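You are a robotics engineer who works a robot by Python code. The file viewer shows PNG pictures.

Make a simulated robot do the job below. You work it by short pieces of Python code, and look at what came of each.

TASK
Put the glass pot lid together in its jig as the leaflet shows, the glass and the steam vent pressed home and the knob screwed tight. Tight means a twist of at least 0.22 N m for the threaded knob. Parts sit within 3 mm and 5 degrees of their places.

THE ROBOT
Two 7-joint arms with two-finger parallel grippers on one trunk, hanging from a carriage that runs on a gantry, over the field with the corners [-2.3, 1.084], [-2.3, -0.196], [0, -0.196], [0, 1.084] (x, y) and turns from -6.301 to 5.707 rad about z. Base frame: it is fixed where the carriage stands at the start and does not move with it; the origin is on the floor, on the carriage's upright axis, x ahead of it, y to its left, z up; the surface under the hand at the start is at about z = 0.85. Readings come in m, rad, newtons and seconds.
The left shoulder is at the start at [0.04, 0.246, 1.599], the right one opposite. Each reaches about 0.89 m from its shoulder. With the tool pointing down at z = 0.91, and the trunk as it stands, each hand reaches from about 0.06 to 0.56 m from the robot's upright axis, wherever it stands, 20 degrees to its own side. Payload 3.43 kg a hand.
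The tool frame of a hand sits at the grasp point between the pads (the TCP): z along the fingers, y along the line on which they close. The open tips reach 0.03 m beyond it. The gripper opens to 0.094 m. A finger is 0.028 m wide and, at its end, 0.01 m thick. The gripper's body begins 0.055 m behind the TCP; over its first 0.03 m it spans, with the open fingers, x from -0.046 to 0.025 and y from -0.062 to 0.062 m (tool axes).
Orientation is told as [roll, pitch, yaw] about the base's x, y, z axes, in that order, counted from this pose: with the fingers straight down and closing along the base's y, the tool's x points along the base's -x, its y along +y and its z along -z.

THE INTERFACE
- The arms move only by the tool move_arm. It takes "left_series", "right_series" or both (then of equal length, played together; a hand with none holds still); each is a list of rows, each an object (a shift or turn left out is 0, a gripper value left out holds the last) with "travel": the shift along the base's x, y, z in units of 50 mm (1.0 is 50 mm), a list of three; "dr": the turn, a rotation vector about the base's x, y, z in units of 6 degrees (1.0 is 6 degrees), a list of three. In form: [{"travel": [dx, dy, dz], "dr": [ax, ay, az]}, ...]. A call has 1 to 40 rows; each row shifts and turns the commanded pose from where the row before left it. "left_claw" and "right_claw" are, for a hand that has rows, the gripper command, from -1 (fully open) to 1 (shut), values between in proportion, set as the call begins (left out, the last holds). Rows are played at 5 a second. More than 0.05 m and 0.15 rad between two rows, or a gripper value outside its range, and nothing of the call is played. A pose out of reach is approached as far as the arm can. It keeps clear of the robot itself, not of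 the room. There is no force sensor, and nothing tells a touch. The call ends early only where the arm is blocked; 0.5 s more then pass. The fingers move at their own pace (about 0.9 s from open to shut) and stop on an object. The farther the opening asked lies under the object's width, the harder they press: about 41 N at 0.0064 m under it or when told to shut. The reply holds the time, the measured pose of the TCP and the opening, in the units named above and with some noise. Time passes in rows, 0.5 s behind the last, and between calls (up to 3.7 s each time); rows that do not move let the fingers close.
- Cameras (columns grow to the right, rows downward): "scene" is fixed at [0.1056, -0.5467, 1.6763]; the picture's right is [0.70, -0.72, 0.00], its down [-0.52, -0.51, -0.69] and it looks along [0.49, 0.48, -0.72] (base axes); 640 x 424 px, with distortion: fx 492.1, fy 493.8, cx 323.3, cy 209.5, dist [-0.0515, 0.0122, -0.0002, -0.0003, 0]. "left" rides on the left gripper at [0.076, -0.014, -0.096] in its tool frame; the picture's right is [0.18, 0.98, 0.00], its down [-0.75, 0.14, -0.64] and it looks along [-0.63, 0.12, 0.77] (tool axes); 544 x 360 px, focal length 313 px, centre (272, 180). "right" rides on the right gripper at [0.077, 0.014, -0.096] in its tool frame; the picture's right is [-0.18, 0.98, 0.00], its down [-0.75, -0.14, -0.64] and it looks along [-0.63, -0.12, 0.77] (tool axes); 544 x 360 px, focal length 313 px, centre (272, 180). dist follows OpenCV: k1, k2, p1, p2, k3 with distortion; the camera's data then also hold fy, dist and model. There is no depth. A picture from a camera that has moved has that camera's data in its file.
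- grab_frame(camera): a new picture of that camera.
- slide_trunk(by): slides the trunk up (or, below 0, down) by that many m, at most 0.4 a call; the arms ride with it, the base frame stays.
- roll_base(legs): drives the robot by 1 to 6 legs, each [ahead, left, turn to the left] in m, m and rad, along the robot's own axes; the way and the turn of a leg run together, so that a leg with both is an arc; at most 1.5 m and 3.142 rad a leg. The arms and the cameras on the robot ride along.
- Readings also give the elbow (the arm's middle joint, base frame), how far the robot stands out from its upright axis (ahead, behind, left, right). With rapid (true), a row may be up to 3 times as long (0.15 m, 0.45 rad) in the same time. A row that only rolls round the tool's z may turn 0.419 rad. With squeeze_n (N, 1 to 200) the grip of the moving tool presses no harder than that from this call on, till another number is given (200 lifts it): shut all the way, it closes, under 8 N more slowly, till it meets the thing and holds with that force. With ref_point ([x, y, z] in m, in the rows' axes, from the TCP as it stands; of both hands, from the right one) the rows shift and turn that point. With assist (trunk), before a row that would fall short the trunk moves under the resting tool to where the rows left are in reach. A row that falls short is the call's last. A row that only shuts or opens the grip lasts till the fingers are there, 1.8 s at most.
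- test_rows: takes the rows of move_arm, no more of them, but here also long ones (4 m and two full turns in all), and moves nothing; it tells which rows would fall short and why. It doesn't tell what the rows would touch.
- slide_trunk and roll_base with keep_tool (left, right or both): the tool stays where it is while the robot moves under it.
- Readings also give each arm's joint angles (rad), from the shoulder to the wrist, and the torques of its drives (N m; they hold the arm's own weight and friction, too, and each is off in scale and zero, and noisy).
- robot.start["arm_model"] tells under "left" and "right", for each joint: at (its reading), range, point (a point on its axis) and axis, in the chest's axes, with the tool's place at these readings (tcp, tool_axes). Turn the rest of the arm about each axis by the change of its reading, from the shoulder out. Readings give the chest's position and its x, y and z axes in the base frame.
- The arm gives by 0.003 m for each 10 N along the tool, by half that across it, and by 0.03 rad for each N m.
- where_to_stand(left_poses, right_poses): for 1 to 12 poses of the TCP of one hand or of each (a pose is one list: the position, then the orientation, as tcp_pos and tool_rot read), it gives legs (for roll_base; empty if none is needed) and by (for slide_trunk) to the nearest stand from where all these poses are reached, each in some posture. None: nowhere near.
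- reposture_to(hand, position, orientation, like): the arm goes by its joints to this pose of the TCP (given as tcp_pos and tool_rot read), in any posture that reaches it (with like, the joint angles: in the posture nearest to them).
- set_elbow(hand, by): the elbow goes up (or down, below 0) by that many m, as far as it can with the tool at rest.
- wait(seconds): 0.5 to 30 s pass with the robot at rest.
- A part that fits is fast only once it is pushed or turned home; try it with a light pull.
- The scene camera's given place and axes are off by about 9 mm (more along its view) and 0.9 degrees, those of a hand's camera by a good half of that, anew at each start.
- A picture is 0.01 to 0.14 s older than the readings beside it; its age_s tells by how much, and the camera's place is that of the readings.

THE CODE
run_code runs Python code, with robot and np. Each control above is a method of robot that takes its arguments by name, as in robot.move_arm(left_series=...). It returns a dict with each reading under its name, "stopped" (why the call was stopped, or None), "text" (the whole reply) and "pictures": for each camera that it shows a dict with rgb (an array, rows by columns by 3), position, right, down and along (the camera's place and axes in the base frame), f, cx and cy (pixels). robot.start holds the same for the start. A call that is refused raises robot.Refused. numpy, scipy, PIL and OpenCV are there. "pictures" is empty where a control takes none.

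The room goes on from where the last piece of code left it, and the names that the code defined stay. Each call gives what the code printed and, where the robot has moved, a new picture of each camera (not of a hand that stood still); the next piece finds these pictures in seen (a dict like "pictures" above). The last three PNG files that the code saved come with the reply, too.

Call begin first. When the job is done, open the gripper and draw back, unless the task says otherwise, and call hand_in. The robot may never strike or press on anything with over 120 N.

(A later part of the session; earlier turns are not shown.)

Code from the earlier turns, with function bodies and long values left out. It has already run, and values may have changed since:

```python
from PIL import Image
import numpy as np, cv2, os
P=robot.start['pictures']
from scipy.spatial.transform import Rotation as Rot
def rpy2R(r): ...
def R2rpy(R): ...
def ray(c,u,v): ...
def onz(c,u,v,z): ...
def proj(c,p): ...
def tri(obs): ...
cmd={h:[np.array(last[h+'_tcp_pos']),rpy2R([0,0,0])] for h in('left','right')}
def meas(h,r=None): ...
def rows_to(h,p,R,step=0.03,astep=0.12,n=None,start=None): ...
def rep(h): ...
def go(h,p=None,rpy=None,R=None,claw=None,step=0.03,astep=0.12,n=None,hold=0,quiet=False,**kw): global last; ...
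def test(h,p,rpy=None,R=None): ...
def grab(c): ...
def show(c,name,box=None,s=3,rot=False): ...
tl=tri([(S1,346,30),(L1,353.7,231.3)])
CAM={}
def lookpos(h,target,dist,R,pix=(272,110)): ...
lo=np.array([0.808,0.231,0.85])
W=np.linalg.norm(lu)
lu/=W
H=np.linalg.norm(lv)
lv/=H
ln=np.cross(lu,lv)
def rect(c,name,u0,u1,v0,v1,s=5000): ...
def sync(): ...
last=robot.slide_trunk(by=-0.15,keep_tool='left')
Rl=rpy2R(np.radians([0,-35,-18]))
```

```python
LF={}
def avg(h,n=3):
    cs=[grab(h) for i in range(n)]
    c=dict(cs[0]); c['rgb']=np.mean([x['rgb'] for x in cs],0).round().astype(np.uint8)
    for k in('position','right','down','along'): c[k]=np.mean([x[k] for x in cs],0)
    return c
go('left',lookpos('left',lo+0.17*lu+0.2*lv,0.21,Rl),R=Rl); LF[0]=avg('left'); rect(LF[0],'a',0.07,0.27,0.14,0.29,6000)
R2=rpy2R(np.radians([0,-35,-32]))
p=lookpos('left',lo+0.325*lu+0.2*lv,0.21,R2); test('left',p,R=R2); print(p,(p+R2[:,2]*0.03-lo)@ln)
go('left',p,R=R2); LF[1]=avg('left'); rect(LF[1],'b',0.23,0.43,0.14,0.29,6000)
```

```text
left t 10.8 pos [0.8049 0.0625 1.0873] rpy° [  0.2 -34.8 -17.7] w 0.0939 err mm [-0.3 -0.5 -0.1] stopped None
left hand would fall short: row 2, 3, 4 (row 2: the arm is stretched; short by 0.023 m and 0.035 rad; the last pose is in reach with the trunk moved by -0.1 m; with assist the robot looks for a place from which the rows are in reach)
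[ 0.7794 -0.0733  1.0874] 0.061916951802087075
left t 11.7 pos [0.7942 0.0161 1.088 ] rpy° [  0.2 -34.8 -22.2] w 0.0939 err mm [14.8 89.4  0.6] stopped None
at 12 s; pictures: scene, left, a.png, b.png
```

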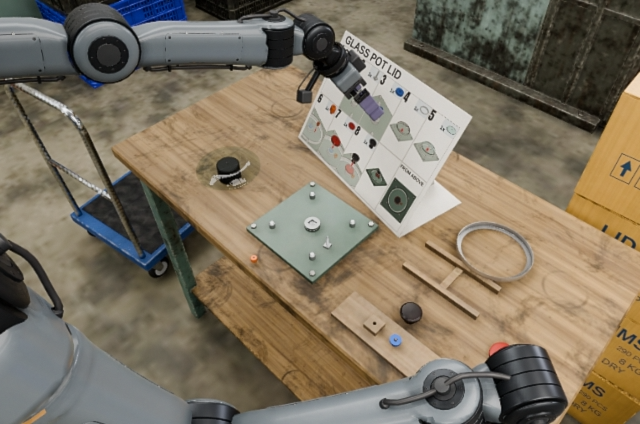

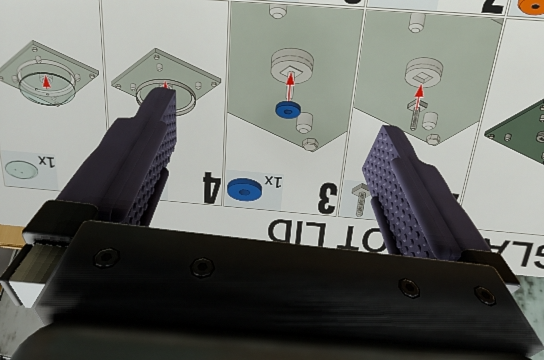

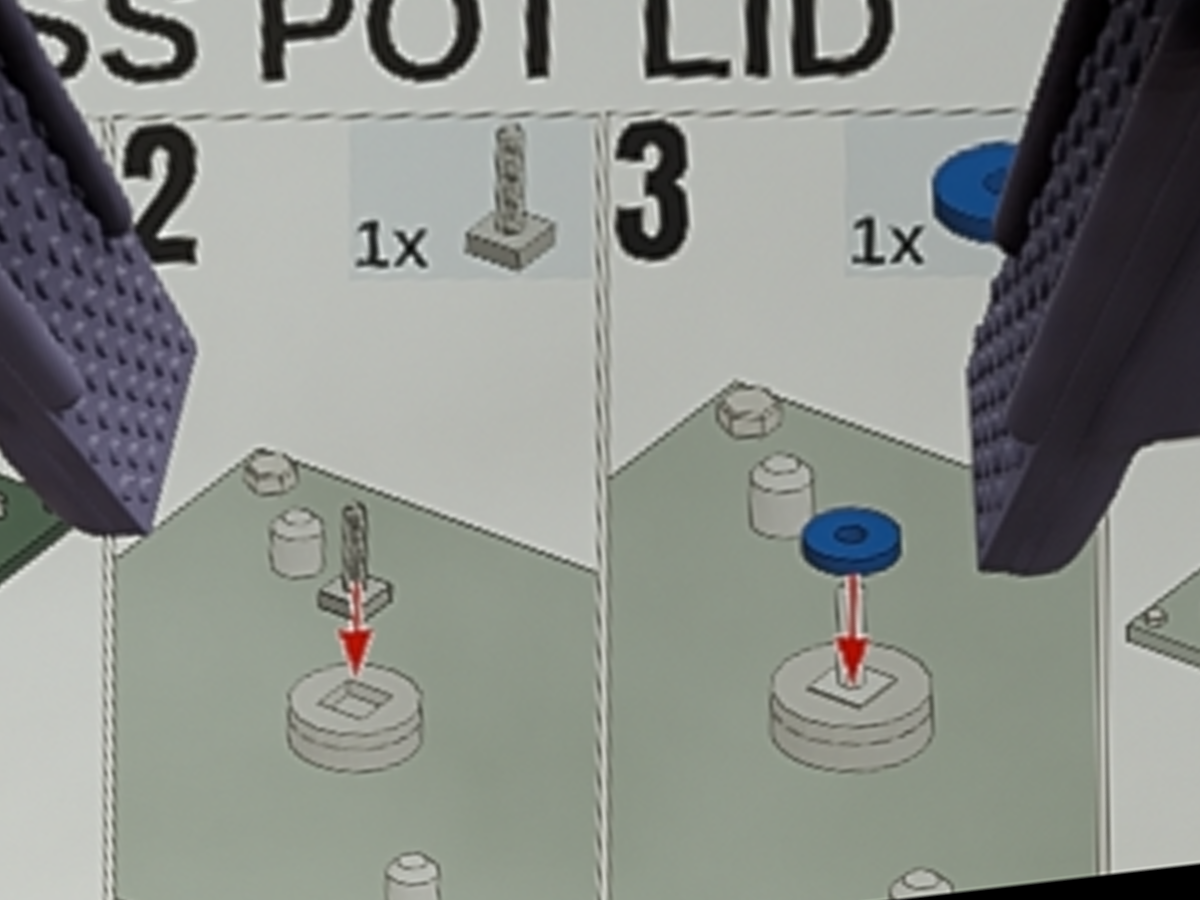

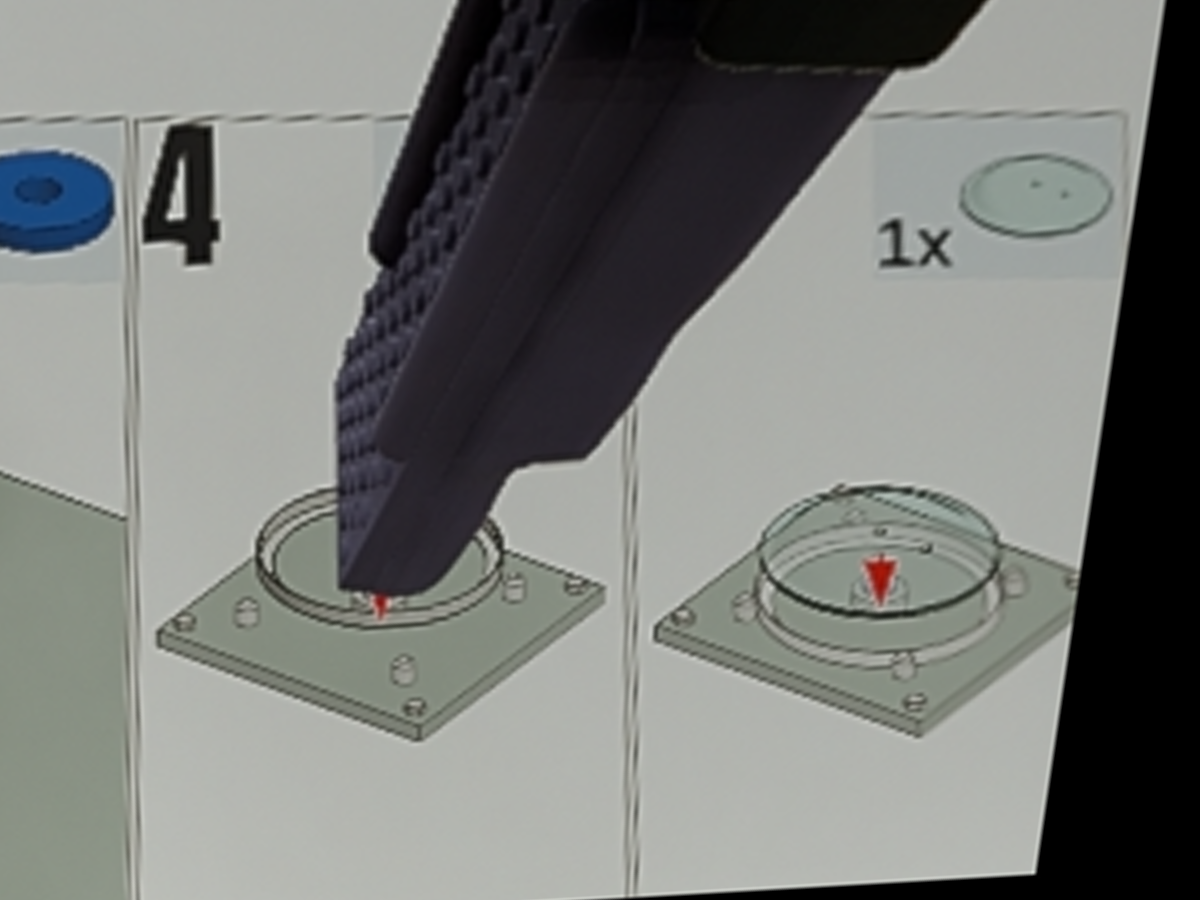

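```python
print(last['text'])
sync()
def go(h,p=None,rpy=None,R=None,claw=None,step=0.03,astep=0.12,n=None,hold=0,quiet=False,check=True,**kw):
    global last
    if p is None: p=cmd[h][0]
    if R is None: R=cmd[h][1] if rpy is None else rpy2R(np.radians(rpy))
    if check and (np.linalg.norm(np.array(p)-cmd[h][0])>0.01 or np.abs(R-cmd[h][1]).max()>0.03):
        t=robot.test_rows(**{h+'_series':rows_to(h,p,R,0.04,0.14)[:40]})['text']
        if 'every row is in reach' not in t: raise RuntimeError(t)
    rows=rows_to(h,p,R,step,astep,n)+[{'travel':[0,0,0]}]*hold
    bad=False
    while rows:
        a={h+'_series':rows[:40]}; rows=rows[40:]
        if claw is not None: a[h+'_claw']=claw
        last=robot.move_arm(**a,**kw)
        if last['stopped'] or 'out of reach' in last['text']: bad=True;break
    if bad:
        cmd[h]=list(meas(h)); raise RuntimeError(last['text'])
    cmd[h]=[np.array(p,float),R]
    if not quiet: rep(h)
    return last
go('left',lookpos('left',lo+0.13*lu+0.08*lv,0.22,Rl),R=Rl); LF[2]=avg('left'); rect(LF[2],'a',0.0,0.26,0.0,0.15,6000)
go('left',lookpos('left',lo+0.33*lu+0.07*lv,0.22,Rl),R=Rl); LF[3]=avg('left'); rect(LF[3],'b',0.23,0.43,0.0,0.15,7000)
```

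```text
time: 11.7
left_tcp_pos: [0.7942, 0.0161, 1.088]
left_tool_rot: [0.003, -0.608, -0.388]
left_grip_width: 0.0939
left_joint angles: [1.199, -0.272, -0.019, 0.204, -0.005, -0.812, -0.145]
left_joint torques: [17.57, -3.37, 0.33, 12.11, -0.24, 0.45, 0.08]
left_elbow: [0.353, 0.1562, 1.3292]
left hand out of reach, approached as far as the arm can: row 2 (row 2: the arm is stretched; short by 0.009 m and 0.017 rad)
right_tcp_pos: [0.3997, -0.5493, 0.9998]
right_tool_rot: [0.0, 0.0, -0.001]
right_grip_width: 0.094
right_joint angles: [0.202, 0.171, 0.679, 1.642, 0.012, -1.906, -0.709]
right_joint torques: [10.41, 11.88, -0.98, 8.84, -0.08, -0.14, -0.07]
right_elbow: [0.1321, -0.3205, 1.0992]
left joints allow a turn about the tool's z of: [2.967, -3.316]
trunk travel left (down, up): [-0.572, 0.209]
robot x, y, heading: [-0.0013, -0.0015, 0.003]
stands out: [0.842, 0.094, 0.317, 0.611]
chest position: [0.0004, -0.0004, 1.4204]
chest axes: [[1.0, 0.0001, 0.0004], [-0.0001, 1.0, 0.0002], [-0.0004, -0.0002, 1.0]]
left t 13.1 pos [0.7453 0.1172 0.9867] rpy° [  0.  -35.1 -18.2] w 0.0939 err mm [-0.8  0.6 -1.5] stopped None
left t 15.0 pos [ 0.7018 -0.0771  0.9803] rpy° [  0.1 -35.1 -18.1] w 0.0939 err mm [2.3 0.8 0.7] stopped None
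at 15 s; pictures: scene, left, a.png, b.png
```

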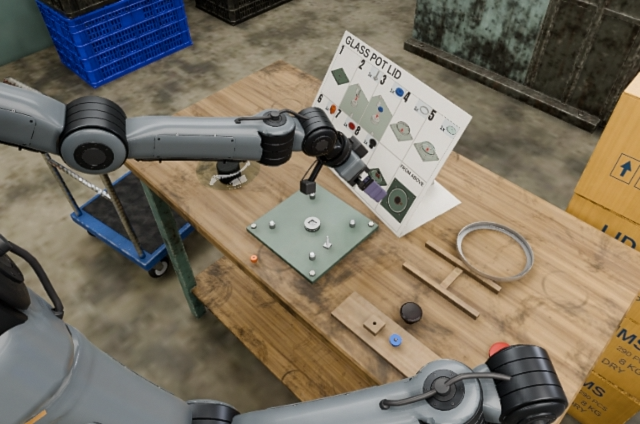

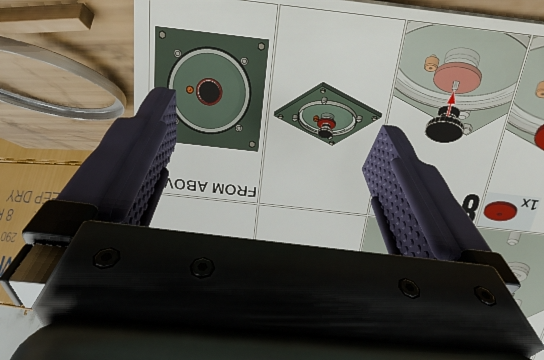

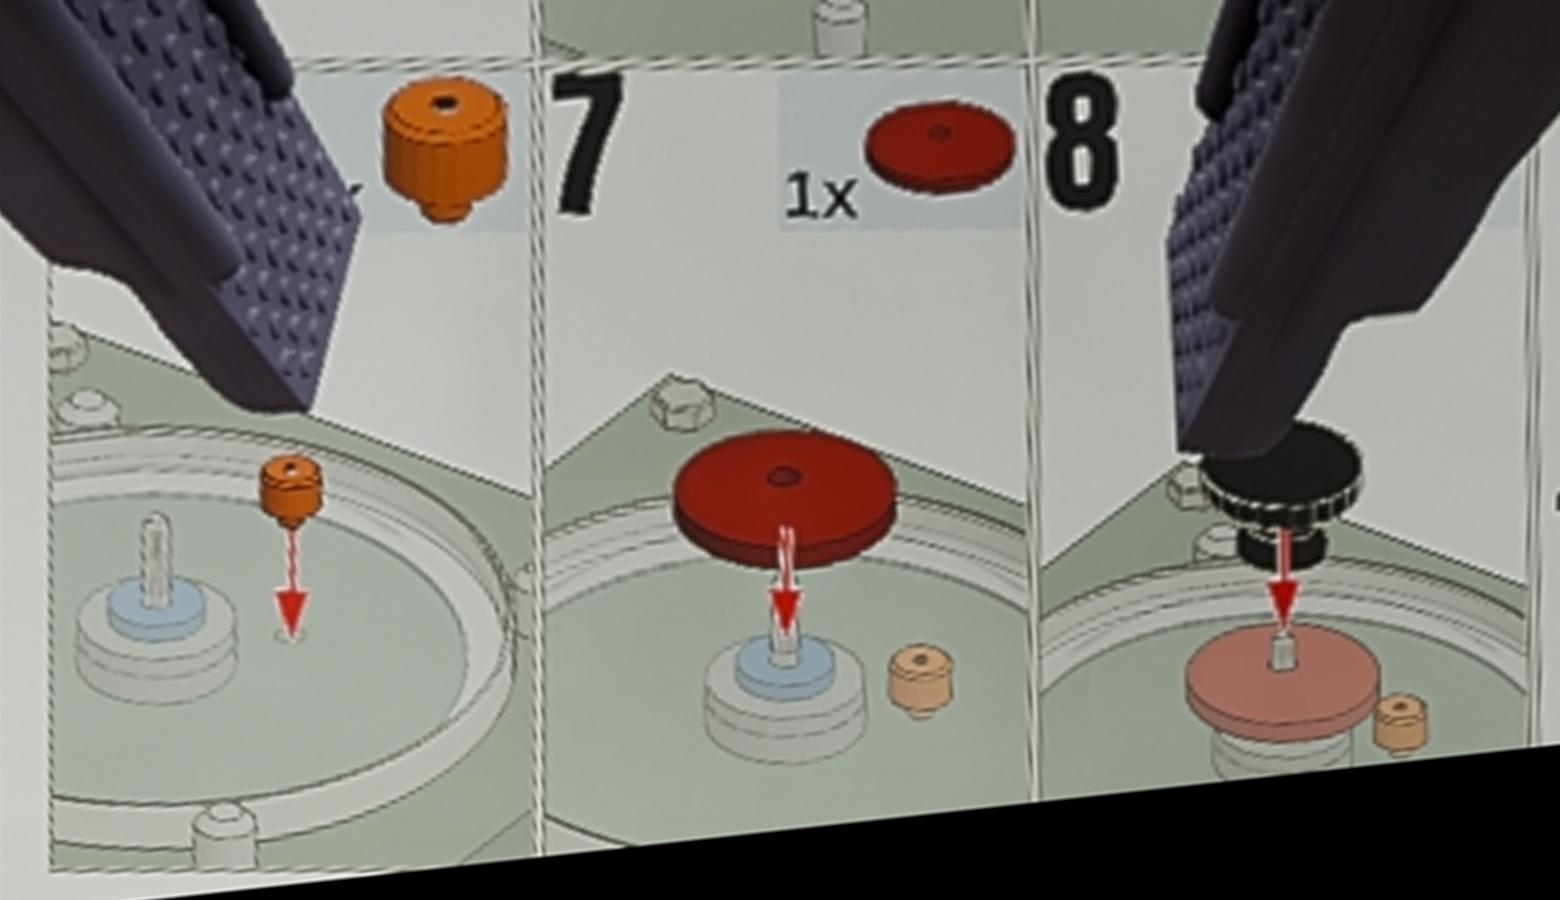

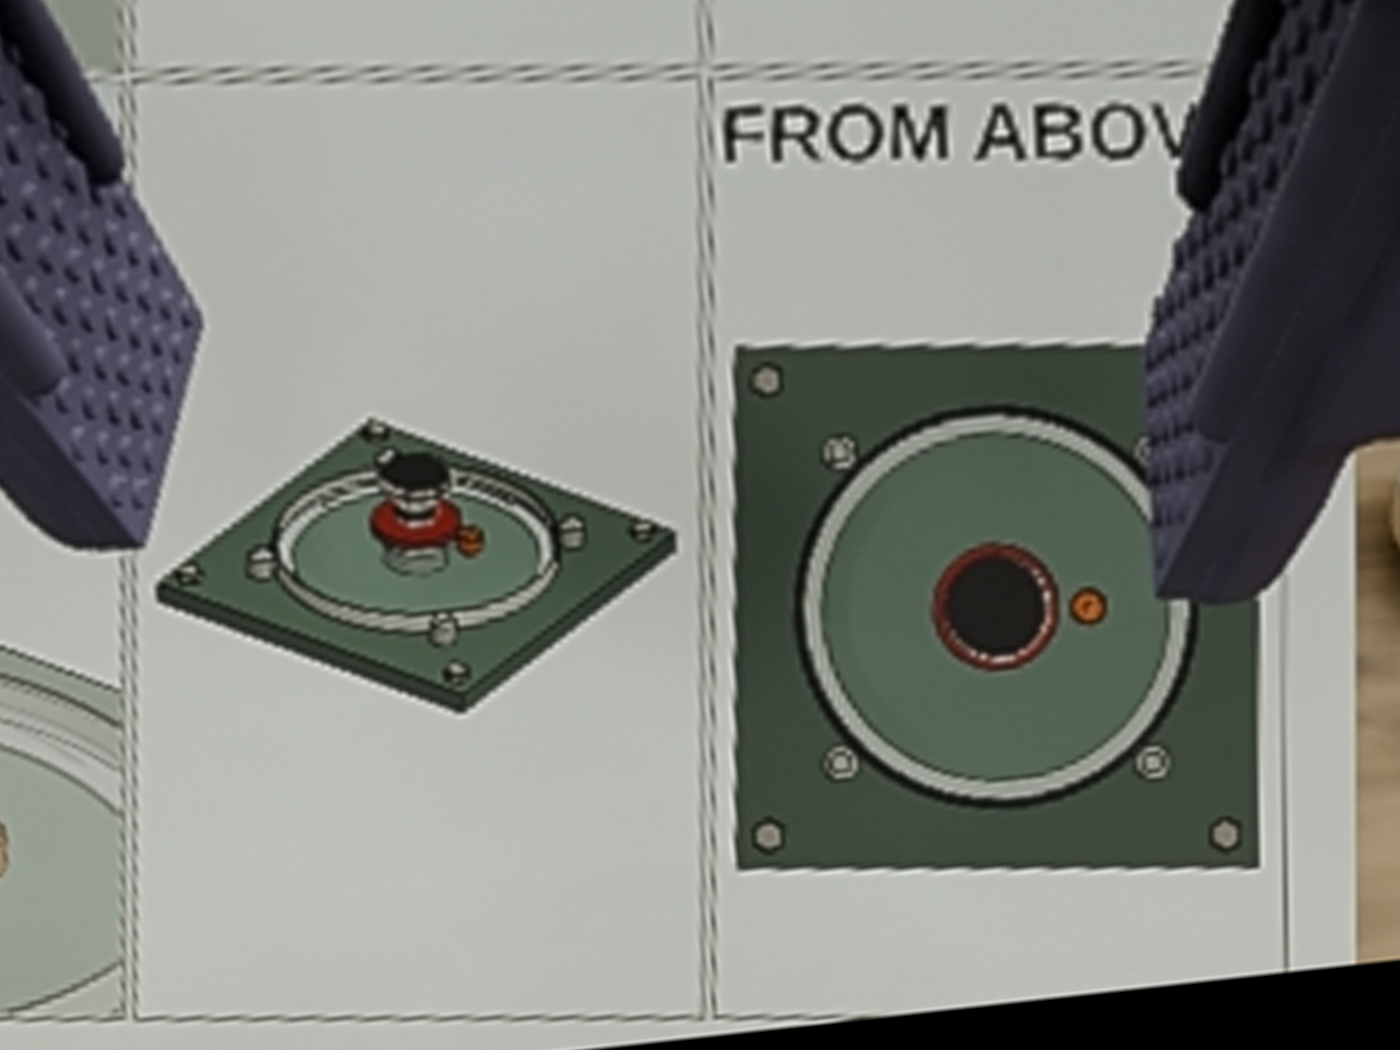

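```python
go('left',[0.62,-0.04,1.02],[0,-15,-10])
go('left',[0.58,-0.03,1.0],[0,0,0])
A=[];B=[];C=[]
for i in range(10):
    r=robot.grab_frame(camera='left'); c=r['pictures']['left']
    if i==0: print(r['text']); print(r.keys())
    A.append(np.r_[c['position'],c['along'],c['right']])
    if 'left_tcp_pos' in r: B.append(np.r_[r['left_tcp_pos'],r['left_tool_rot']])
print(np.array(A)); print(np.array(B))
for i in range(8):
    r=robot.wait(seconds=0.5); C.append(np.r_[r['time'],r['left_tcp_pos'],r['left_tool_rot'],r['left_joint angles'],r['chest position']])
print(np.array(C)); print(cmd['left'][0])
show(c,'a',rot=True)
```

```text
left t 16.3 pos [ 0.6192 -0.0407  1.0203] rpy° [ -0.1 -15.5 -10.2] w 0.0939 err mm [-0.8 -0.7  0.3] stopped None
left t 17.3 pos [ 0.5794 -0.0302  1.0006] rpy° [-0.1 -0.1 -0.4] w 0.0939 err mm [-0.6 -0.2  0.6] stopped None
taken
dict_keys(['stopped', 'text', 'taken', 'pictures'])
[[ 0.5031 -0.0441  1.0957  0.6331  0.112  -0.7659 -0.1777  0.9841 -0.003 ]
 [ 0.5031 -0.0441  1.0957  0.6331  0.112  -0.7659 -0.1777  0.9841 -0.003 ]
 [ 0.5031 -0.0441  1.0957  0.6331  0.112  -0.7659 -0.1777  0.9841 -0.003 ]
 [ 0.5031 -0.0441  1.0957  0.6331  0.112  -0.7659 -0.1777  0.9841 -0.003 ]
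 [ 0.5031 -0.0441  1.0957  0.6331  0.112  -0.7659 -0.1777  0.9841 -0.003 ]
 [ 0.5031 -0.0441  1.0957  0.6331  0.112  -0.7659 -0.1777  0.9841 -0.003 ]
 [ 0.5031 -0.0441  1.0957  0.6331  0.112  -0.7659 -0.1777  0.9841 -0.003 ]
 [ 0.5031 -0.0441  1.0957  0.6331  0.112  -0.7659 -0.1777  0.9841 -0.003 ]
 [ 0.5031 -0.0441  1.0957  0.6331  0.112  -0.7659 -0.1777  0.9841 -0.003 ]
 [ 0.5031 -0.0441  1.0957  0.6331  0.112  -0.7659 -0.1777  0.9841 -0.003 ]]
[]
[[17.8     0.5793 -0.0301  1.0004 -0.002  -0.001  -0.009   0.654  -0.311  -0.417   0.962   0.246  -1.677   0.26   -0.0001 -0.0003  1.42  ]
 [18.3     0.5793 -0.0301  1.0005 -0.002  -0.001  -0.009   0.654  -0.311  -0.417   0.962   0.246  -1.677   0.26   -0.0001 -0.0003  1.42  ]
 [18.8     0.5793 -0.0301  1.0005 -0.002  -0.001  -0.009   0.654  -0.311  -0.417   0.962   0.246  -1.677   0.26   -0.0001 -0.0003  1.42  ]
 [19.3     0.5793 -0.0301  1.0005 -0.002  -0.001  -0.009   0.654  -0.311  -0.417   0.962   0.246  -1.677   0.26   -0.0001 -0.0003  1.42  ]
 [19.8     0.5793 -0.0301  1.0005 -0.002  -0.001  -0.009   0.654  -0.311  -0.417   0.962   0.246  -1.677   0.26   -0.0001 -0.0003  1.42  ]
 [20.3     0.5793 -0.0301  1.0005 -0.002  -0.001  -0.009   0.654  -0.311  -0.417   0.962   0.246  -1.677   0.26   -0.0001 -0.0003  1.42  ]
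 [20.8     0.5793 -0.0301  1.0005 -0.002  -0.001  -0.009   0.654  -0.311  -0.417   0.962   0.246  -1.677   0.26   -0.0001 -0.0003  1.42  ]
 [21.3     0.5793 -0.0301  1.0005 -0.002  -0.001  -0.009   0.654  -0.311  -0.417   0.962   0.246  -1.677   0.26   -0.0001 -0.0003  1.42  ]]
[ 0.58 -0.03  1.  ]
at 21 s; pictures: scene, left, a.png
```

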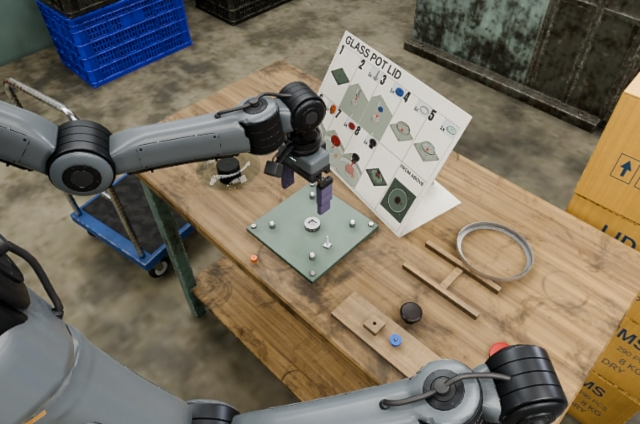

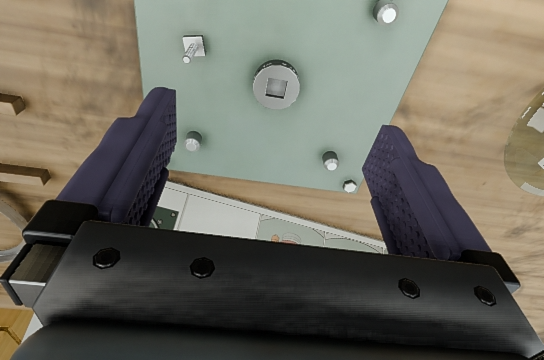

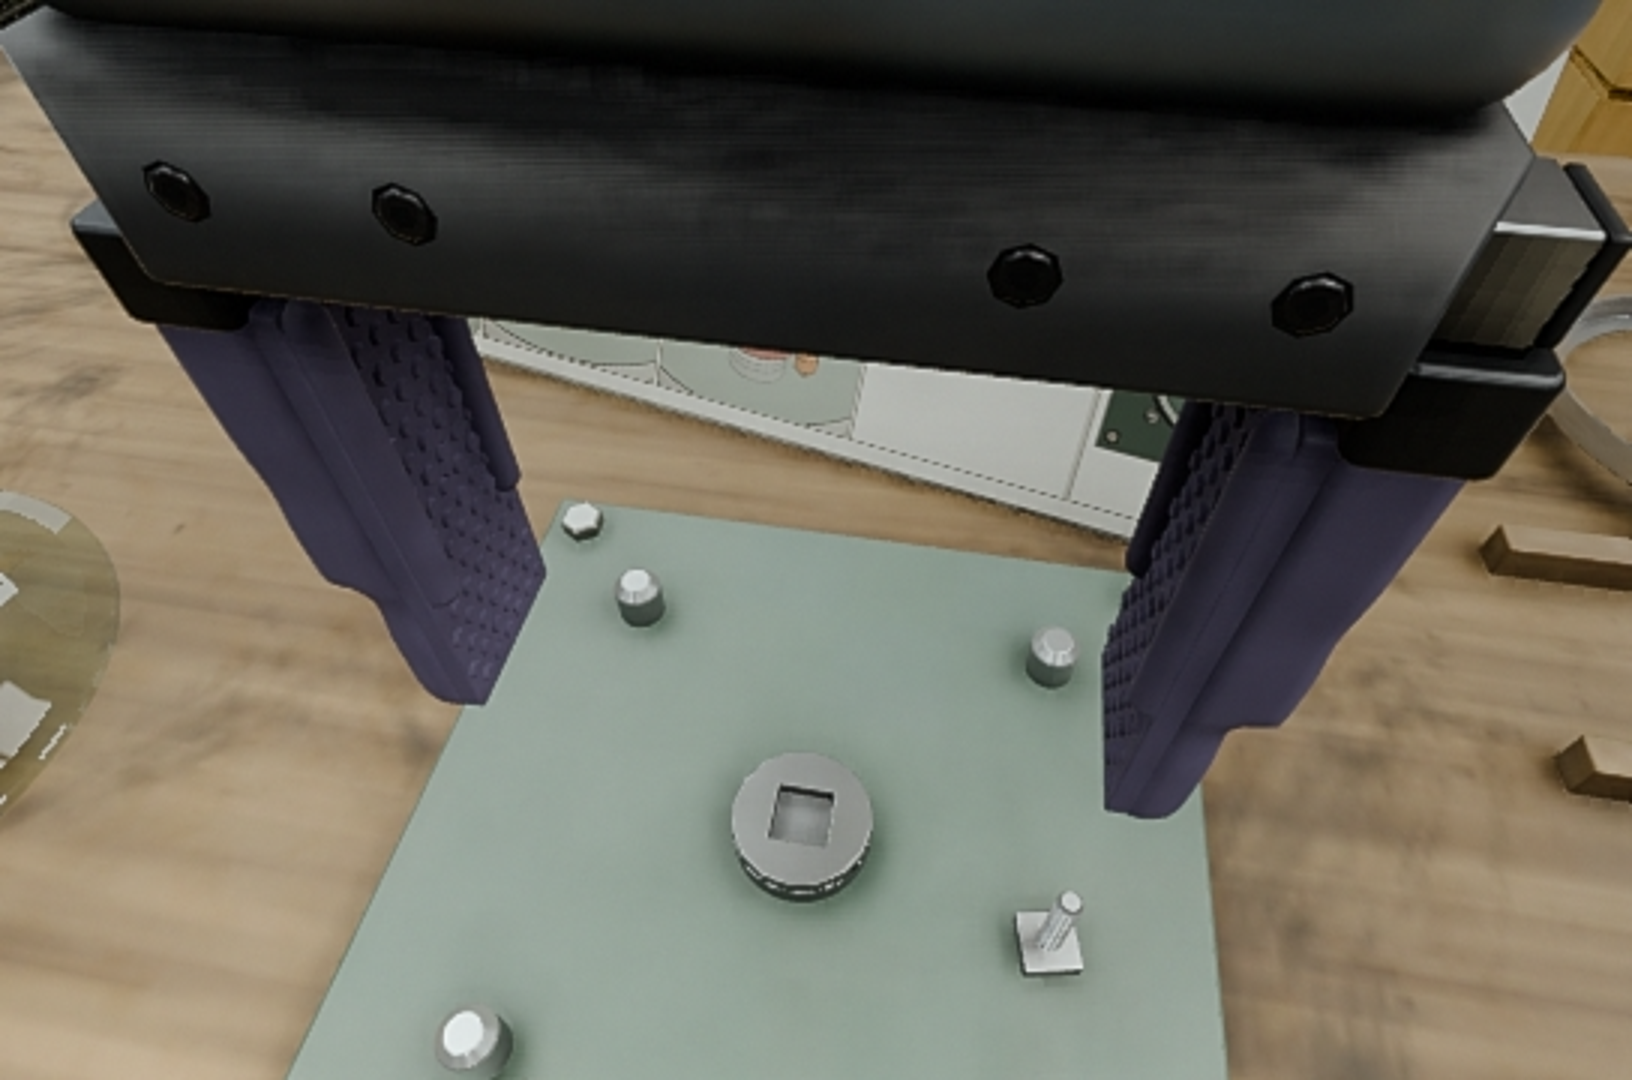

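```python
C=[]
for i in range(6):
    r=robot.move_arm(left_series=[{'travel':[0,0,0]}]); c=grab('left')
    p,R=meas('left',r)
    C.append(np.r_[r['time'],r['left_tcp_pos'],r['left_tool_rot'],R.T@(c['position']-p),r['chest position'],r['left_joint torques']])
print(np.array(C)); print(r['pictures'].keys()); print(r['text'])
```

```text
[[21.6     0.5793 -0.0301  1.0005 -0.002  -0.001  -0.009   0.0761 -0.0148 -0.0951 -0.0001 -0.0003  1.42   13.25   -8.37    0.47   11.65   -0.08   -0.15
   0.02  ]
 [21.9     0.5793 -0.0301  1.0005 -0.002  -0.001  -0.009   0.0761 -0.0148 -0.0951 -0.0001 -0.0003  1.42   13.2    -8.76    0.02   11.96   -0.1    -0.1
   0.    ]
 [22.2     0.5793 -0.0301  1.0005 -0.002  -0.001  -0.009   0.0761 -0.0148 -0.0951 -0.0001 -0.0003  1.42   13.38   -8.61    0.44   11.63   -0.05   -0.11
   0.04  ]
 [22.5     0.5793 -0.0301  1.0005 -0.002  -0.001  -0.009   0.0761 -0.0148 -0.0951 -0.0001 -0.0003  1.42   13.65   -8.2     0.25   12.     -0.05   -0.12
   0.06  ]
 [22.8     0.5793 -0.0301  1.0005 -0.002  -0.001  -0.009   0.0761 -0.0148 -0.0951 -0.0001 -0.0003  1.42   13.54   -8.63    0.12   12.28   -0.07   -0.16
   0.05  ]
 [23.1     0.5793 -0.0301  1.0005 -0.002  -0.001  -0.009   0.0761 -0.0148 -0.0951 -0.0001 -0.0003  1.42   13.37   -8.51    0.36   12.01   -0.06   -0.1
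   0.09  ]]
dict_keys([])
time: 23.1
left_tcp_pos: [0.5793, -0.0301, 1.0005]
left_tool_rot: [-0.002, -0.001, -0.009]
left_grip_width: 0.0939
left_joint angles: [0.654, -0.311, -0.417, 0.962, 0.246, -1.677, 0.26]
left_joint torques: [13.37, -8.51, 0.36, 12.01, -0.06, -0.1, 0.09]
left_elbow: [0.2536, 0.1326, 1.1831]
right_tcp_pos: [0.3994, -0.5498, 1.0006]
right_tool_rot: [0.0, 0.0, -0.001]
right_grip_width: 0.094
right_joint angles: [0.202, 0.173, 0.679, 1.644, 0.012, -1.909, -0.709]
right_joint torques: [11.0, 11.41, -1.22, 9.29, -0.09, -0.18, -0.14]
right_elbow: [0.1307, -0.3231, 1.1021]
left joints allow a turn about the tool's z of: [4.887, 0.0]
trunk travel left (down, up): [-0.572, 0.209]
robot x, y, heading: [-0.0013, -0.0015, 0.003]
stands out: [0.627, 0.094, 0.318, 0.612]
chest position: [-0.0001, -0.0003, 1.42]
chest axes: [[1.0, 0.0, 0.0], [0.0, 1.0, 0.0], [0.0, 0.0, 1.0]]
at 23 s; pictures: scene
```

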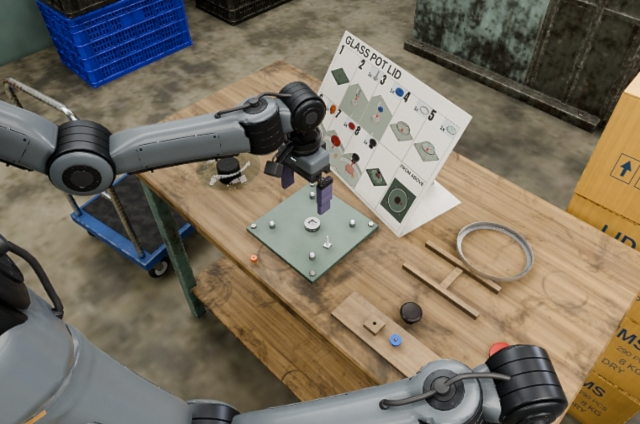

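```python
V={'left':[],'right':[]}
def view(h,tag=''):
    global last
    last=robot.wait(seconds=0.5)
    c=avg(h,2); c['tcp'],c['R']=meas(h); c['cmd']=(cmd[h][0].copy(),cmd[h][1].copy()); c['tag']=tag; c['h']=h; c['q']=np.array(last[h+'_joint angles']); c['w']=last[h+'_grip_width']
    c['chest']=np.array(last['chest position'])
    V[h].append(c); return c
def look(h,target,dist,rpy,pix=(272,100),tag='',zmin=0.95):
    R=rpy2R(np.radians(rpy)); p=lookpos(h,target,dist,R,pix)
    assert p[2]>=zmin,p
    try: go(h,p,R=R,quiet=True,step=0.04,astep=0.14)
    except RuntimeError as e: print('skip',rpy,str(e)[:200]); return None
    return view(h,tag)
def sheet(cs,name,cols=3,s=1):
    cs=[c for c in cs if c is not None]
    rows=-(-len(cs)//cols); im=Image.new('RGB',(544*cols,250*rows))
    for i,c in enumerate(cs): im.paste(Image.fromarray(c['rgb'][:250]),(544*(i%cols),250*(i//cols)))
    im.resize((int(im.width*s),int(im.height*s))).save(name+'.png')
J=np.array([0.60,-0.025,0.87])
view('left','jig')
for rpy,d in [([0,0,-45],0.24),([0,0,-90],0.24),([20,0,-90],0.24),([0,-20,-60],0.26),([-20,0,-30],0.25),([0,15,0],0.25),([0,-25,0],0.28),([20,0,0],0.26),([0,0,45],0.24),([0,0,80],0.25),([0,0,0],0.3)]:
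    look('left',J,d,rpy,tag='jig')
sheet(V['left'],'a'); rep('left')
```

```text
skip [0, 15, 0] left hand would fall short: row 5 (row 5: joint 2 at its end (1 is at the shoulder); short by 0.006 m and 0.07 rad; the last pose is in reach with the trunk moved by -0.05 m; with assist the robot loo
skip [20, 0, 0] left hand would fall short: row 4 (row 4: joint 2 at its end (1 is at the shoulder); short by 0.009 m and 0.052 rad; no clear posture reaches the last pose from here; it does with the tool turned by [
skip [0, 0, 0] left hand would fall short: row 9, 10 (row 9: the arm would meet the robot's body; short by 0.004 m and 0.07 rad; another posture of the arm reaches the last pose; with assist the robot looks for a pl
left t 41.0 pos [ 0.5997 -0.0549  1.001 ] rpy° [-0.1 -0.3 79.9] w 0.0939 err mm [1.  0.7 0.3] stopped None
at 41 s; pictures: scene, left, a.png
```

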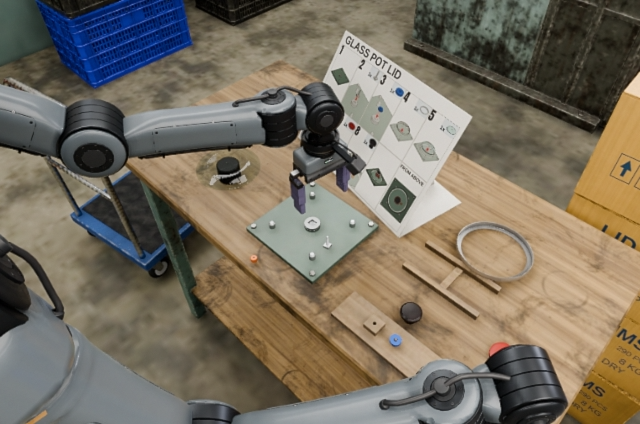

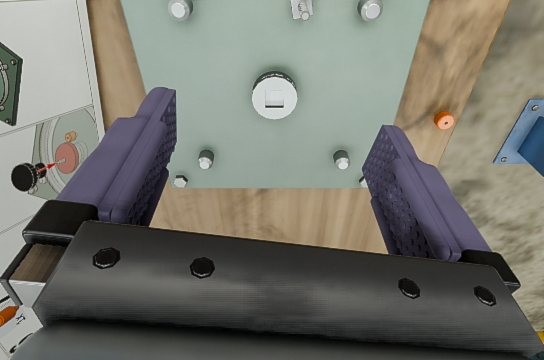

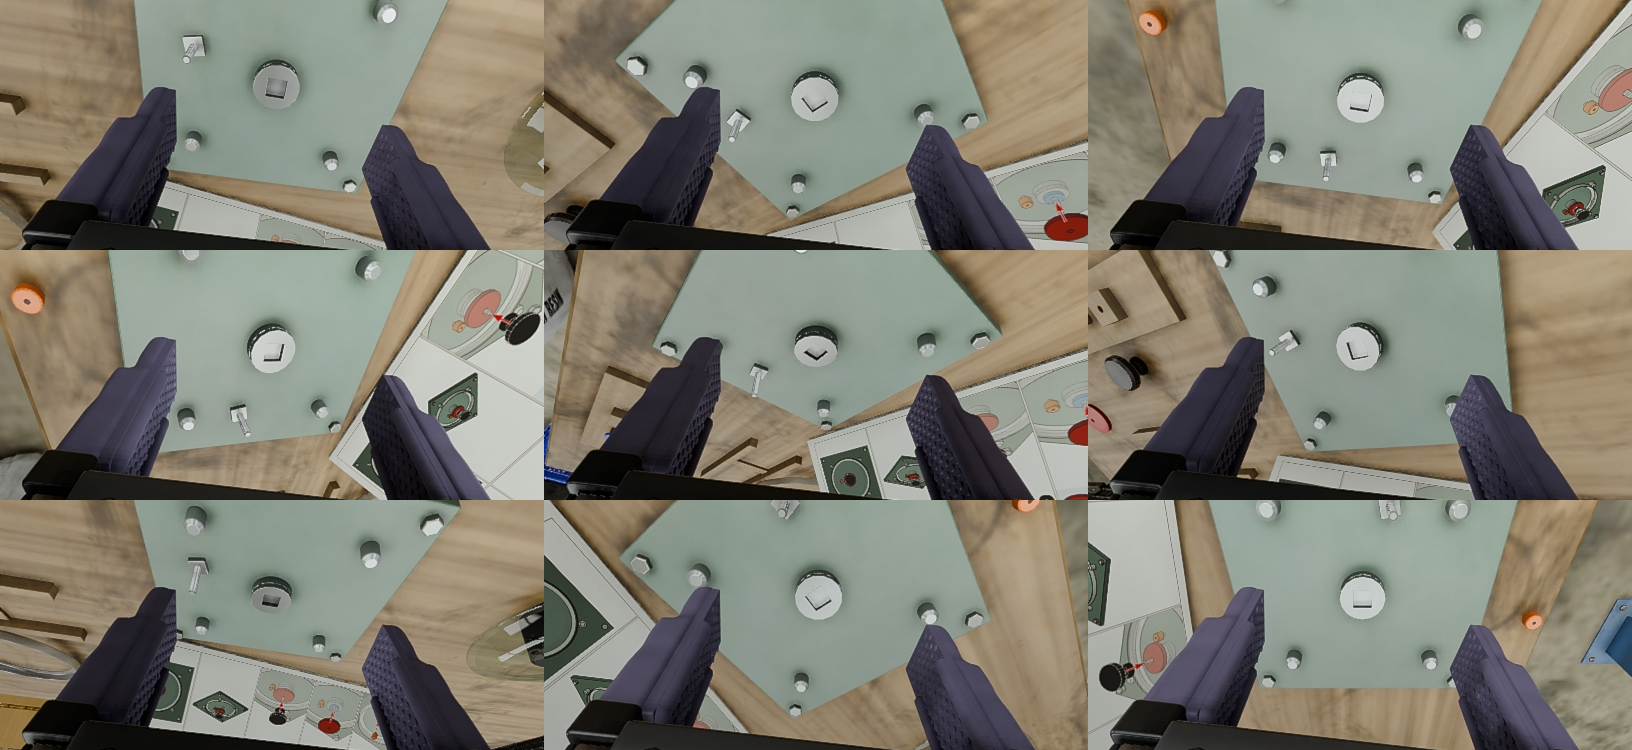

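```python
go('left',[0.59,0.08,1.02],[0,0,40])
G=np.array([0.585,0.255,0.89])
n0=len(V['left'])
for rpy,d in [([0,0,0],0.25),([0,0,45],0.25),([0,0,90],0.25),([0,0,135],0.25),([15,0,60],0.25),([0,15,0],0.24),([0,-25,0],0.25),([0,0,-45],0.25),([0,0,-90],0.25),([0,0,-135],0.25),([0,-20,-80],0.25),([0,0,-20],0.2)]:
    look('left',G,d,rpy,tag='glass')
sheet(V['left'][n0:],'a'); rep('left')
```

```text
left t 42.6 pos [0.5914 0.0812 1.0213] rpy° [-0.5 -0.1 40. ] w 0.0939 err mm [1.4 1.2 1.3] stopped None
skip [0, 0, 0] left hand would fall short: row 5 (row 5: the arm would meet the robot's body; short by 0.013 m and 0.052 rad; another posture of the arm reaches the last pose; with assist the robot looks for a place
skip [0, -25, 0] left hand would fall short: row 1, 2, 3, 4, 5 (row 1: joint 5 at its end (1 is at the shoulder); short by 0.017 m and 0.14 rad; another posture of the arm reaches the last pose; with assist the robot 
skip [0, 0, -45] left hand would fall short: row 1, 2, 3, 4, 5, 6 (row 1: joint 5, 6 at its end (1 is at the shoulder); short by 0.003 m and 0.052 rad; another posture of the arm reaches the last pose; with assist the
skip [0, 0, -90] left hand would fall short: row 3, 4, 5, 6, 7, 8, 9, 10, 11, 12 (row 3: the arm would meet the robot's body; short by 0.003 m and 0.122 rad; another posture of the arm reaches the last pose; with assi
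skip [0, 0, -135] left hand would fall short: row 4, 5, 6, 7, 8, 9, 10, 11, 12, 13, 14, 15, 16, 17 (row 4: the arm would meet the robot's body; short by 0.001 m and 0.07 rad; another posture of the arm reaches the last
skip [0, -20, -80] left hand would fall short: row 2, 3, 4, 5, 6, 7, 8, 9, 10, 11 (row 2: joint 5, 6 at its end (1 is at the shoulder); short by 0.007 m and 0.122 rad; another posture of the arm reaches the last pose; w
left t 56.9 pos [0.5762 0.2585 0.9757] rpy° [  0.   -0.2 -20.3] w 0.0939 err mm [-0.2  0.5  0.1] stopped None
at 57 s; pictures: scene, left, a.png
```

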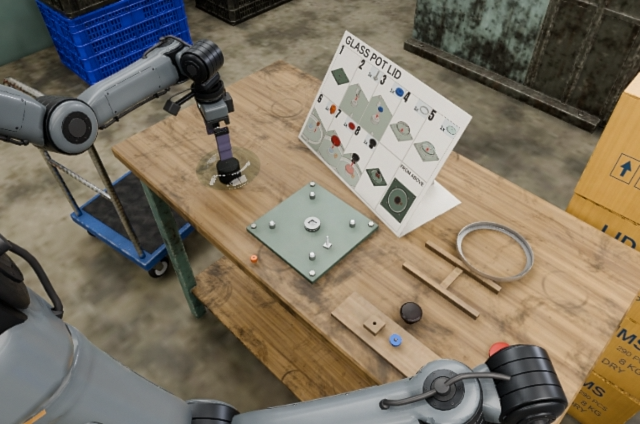

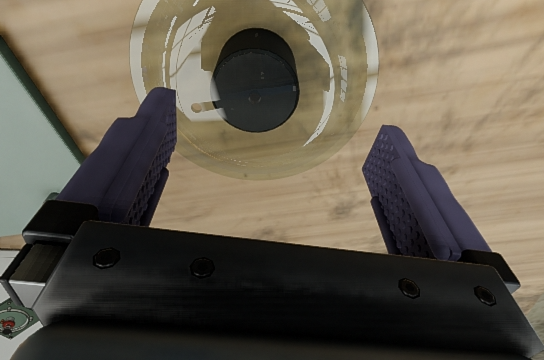

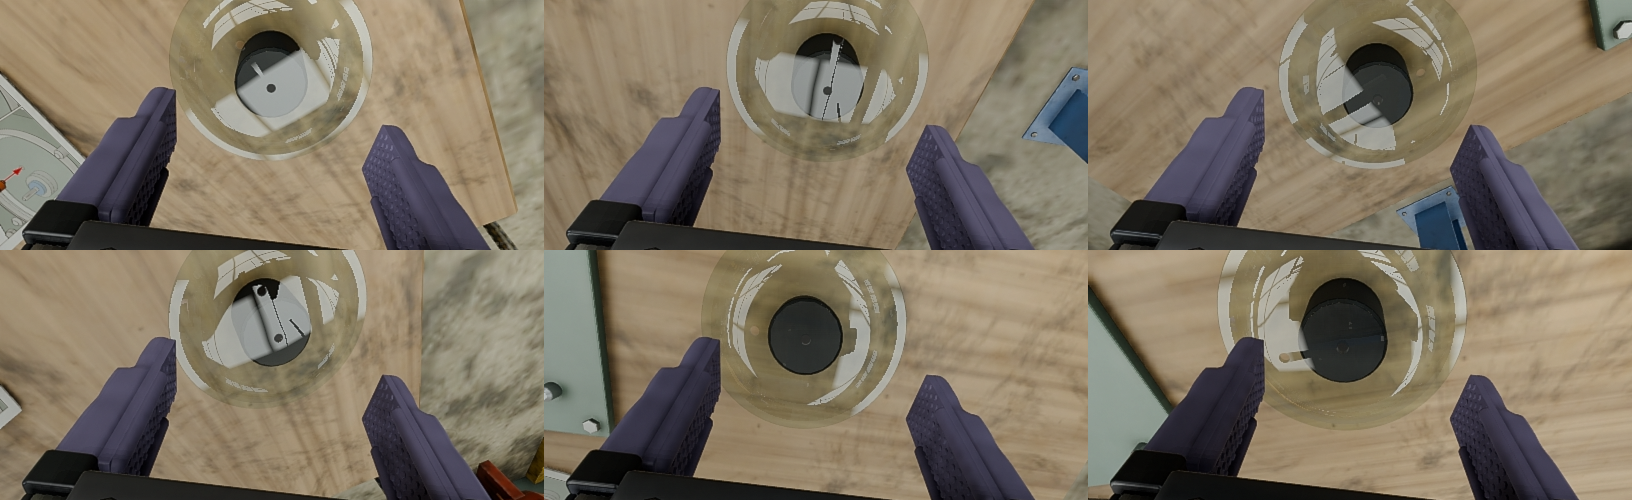

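```python
from scipy.optimize import least_squares
from scipy import ndimage as ndi
def Mof(c): return np.c_[c['right'],c['down'],c['along']]
for c in V['left']:
    print((c['R'].T@(c['position']-c['tcp'])*1000).round(1), np.degrees(Rot.from_matrix(CAM['left'][1].T@c['R'].T@Mof(c)).as_rotvec()).round(2), ((c['tcp']-c['cmd'][0])*1000).round(1),((c['chest'])*1000).round(1))
MASK={}
m=np.ones((360,544),np.uint8)
cv2.fillPoly(m,[np.array([(0,245),(20,215),(48,195),(75,165),(112,115),(132,110),(150,82),(181,84),(182,160),(166,205),(160,220),(380,248),(366,200),(357,160),(380,119),(404,122),(424,156),(442,165),(495,245),(520,255),(544,270),(544,360),(0,360)])],0)
MASK['left']=m
m=np.ones((360,544),np.uint8)
cv2.fillPoly(m,[np.array([(0,275),(25,255),(45,245),(100,160),(120,152),(138,118),(162,117),(184,160),(175,200),(163,243),(388,218),(372,170),(363,135),(363,78),(395,76),(412,106),(432,108),(497,190),(532,215),(544,290),(544,360),(0,360)])],0)
MASK['right']=m
Image.fromarray(np.vstack([P[h]['rgb']//(2-MASK[h][...,None]) for h in MASK])).save('a.png')
```

```text
[ 76.1 -14.8 -95.1] [-0.04  0.15 -0.1 ] [-0.7 -0.1  0.5] [  -0.1   -0.3 1420. ]
[ 76.  -12.7 -96.5] [ 0.2   0.07 -0.14] [-0.  -0.  -0.2] [  -0.1   -0.3 1420. ]
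[ 75.7 -14.4 -97.4] [-0.03  0.15 -0.05] [ 0.9  1.8 -1.3] [  -0.1   -0.3 1420. ]
[ 76.8 -15.  -97.6] [-0.12  0.1  -0.09] [2.2 0.8 0.1] [  -0.1   -0.3 1420. ]
[ 75.5 -14.4 -95.6] [ 0.09  0.06 -0.01] [-0.5  1.4 -0.1] [  -0.1   -0.3 1420.3]
[ 76.1 -13.3 -96. ] [-0.02  0.05 -0.05] [0.8 0.3 0. ] [  -0.1   -0.3 1420.3]
[ 76.1 -15.1 -97.1] [ 0.03  0.08 -0.11] [ 1.2  1.5 -1.1] [  -0.3    0.8 1417.7]
[ 76.3 -15.4 -94.8] [ 0.02  0.09 -0.08] [0.6 0.1 1.2] [  -0.3    0.8 1417.7]
[ 77.3 -14.5 -96.4] [ 0.09 -0.03 -0.08] [1.  0.7 0.3] [  -0.3    0.8 1417.7]
[ 76.4 -13.4 -96.1] [ 0.03  0.08 -0.2 ] [-0.   0.1  0.7] [   0.2   -0.2 1418.5]
[ 76.4 -13.8 -95.9] [ 0.05  0.17 -0.02] [ 1.4 -0.1  0.2] [   0.2   -0.2 1418.5]
[ 76.7 -15.8 -95. ] [0.02 0.09 0.  ] [-0.   0.1  0.7] [   0.2   -0.2 1418.5]
[ 75.2 -14.1 -94.7] [-0.09  0.19 -0.23] [ 0.6 -0.8  1. ] [  -1.3    0.2 1419. ]
[ 75.5 -14.1 -94.9] [-0.03  0.07 -0.1 ] [ 0.5 -0.1 -0.3] [   0.    -0.3 1418. ]
[ 75.8 -14.5 -97. ] [ 0.03  0.16 -0.09] [-0.2  0.5  0.1] [   0.     0.3 1419.3]
at 57 s; pictures: a.png
```

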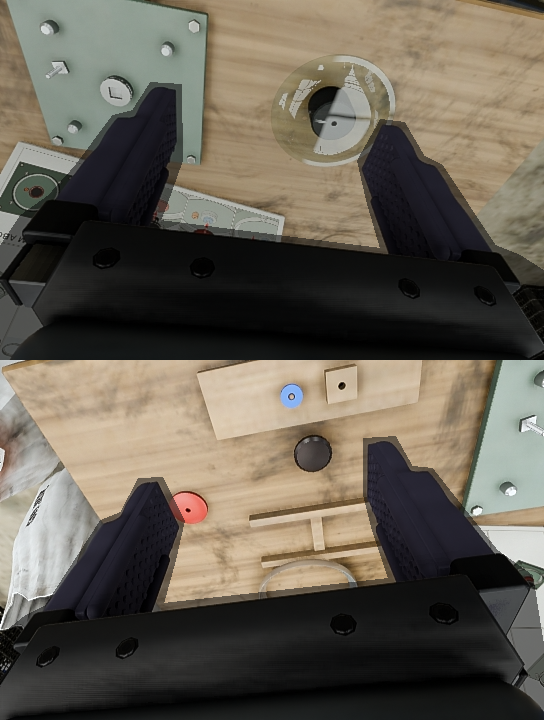

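```python
go('left',[0.58,0.36,1.03],[0,0,0])
sync_r=meas('right'); print(cmd['right'][0],sync_r[0])
go('right',[0.55,-0.5,1.02],[0,0,0])
Rd=np.array([0.62,-0.49,0.86]); Kn=np.array([0.575,-0.32,0.87]); Bl=np.array([0.5,-0.33,0.87])
for T,rpy,d in [(Rd,[0,0,0],0.24),(Rd,[0,-20,-45],0.25),(Rd,[0,0,-90],0.22),(Kn,[0,0,-90],0.25),(Bl,[0,0,-135],0.24),(Bl,[0,0,-60],0.22),(Bl,[0,0,0],0.22),(Kn,[0,-25,0],0.25),(Kn,[0,0,45],0.25),(Bl,[0,0,90],0.24),(Kn,[20,0,60],0.25),(Kn,[0,0,20],0.3)]:
    look('right',T,d,rpy,tag='parts')
sheet(V['right'],'a'); rep('right')
```

```text
Traceback (most recent call last):
  File "code16", line 2, in <module>
    go('left',[0.58,0.36,1.03],[0,0,0])
    ~~^^^^^^^^^^^^^^^^^^^^^^^^^^^^^^^^^
  File "code10", line 10, in go
    if 'every row is in reach' not in t: raise RuntimeError(t)
                                         ^^^^^^^^^^^^^^^^^^^^^
RuntimeError: left hand would fall short: row 2, 3 (row 2: the arm would meet the robot's body; short by 0.039 m and 0.122 rad; another posture of the arm reaches the last pose; with assist the robot looks for a place from which the rows are in reach)
at 57 s; pictures: scene
```

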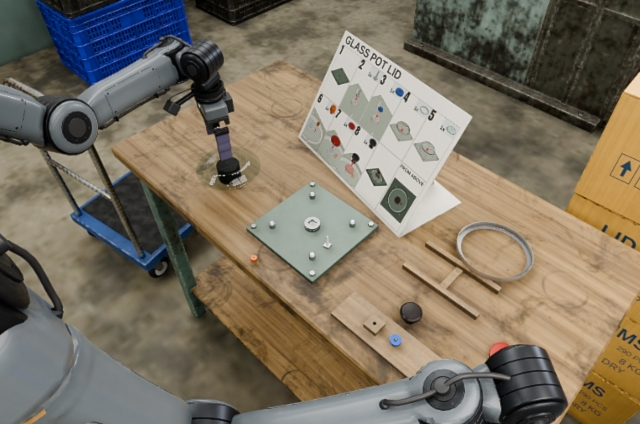

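```python
def slide(by,keep=None):
    global last
    a={'keep_tool':keep} if keep else {}
    z0=last['chest position'][2]
    last=robot.slide_trunk(by=by,**a)
    last=robot.wait(seconds=0.5)
    sync(); print('chest',last['chest position'],last['stopped'])
slide(0.06)
go('left',[0.58,0.36,1.03],[0,0,0])
go('right',[0.55,-0.5,1.02],[0,0,0])
Rd=np.array([0.62,-0.49,0.86]); Kn=np.array([0.575,-0.32,0.87]); Bl=np.array([0.5,-0.33,0.87])
for T,rpy,d in [(Rd,[0,0,0],0.24),(Rd,[0,-20,-45],0.25),(Rd,[0,0,-90],0.22),(Kn,[0,0,-90],0.25),(Bl,[0,0,-135],0.24),(Bl,[0,0,-60],0.22),(Bl,[0,0,0],0.22),(Kn,[0,-25,0],0.25),(Kn,[0,0,45],0.25),(Bl,[0,0,90],0.24),(Kn,[20,0,60],0.25),(Kn,[0,0,20],0.3)]:
    look('right',T,d,rpy,tag='parts')
sheet(V['right'],'a'); rep('right')
```

```text
chest [0.0005, -0.0005, 1.4785] None
left t 60.1 pos [0.5799 0.3582 1.0295] rpy° [ 0.1 -0.1  0.4] w 0.0939 err mm [-0.1 -1.8 -0.5] stopped None
right t 61.8 pos [ 0.5488 -0.5015  1.0227] rpy° [ 0.   0.1 -0.1] w 0.094 err mm [-1.2 -1.5  2.7] stopped None
right t 88.6 pos [ 0.523  -0.3284  1.0444] rpy° [-0.2  0.2 20.1] w 0.094 err mm [-1.8  0.8  0.8] stopped None
at 89 s; pictures: scene, right, left, a.png
```

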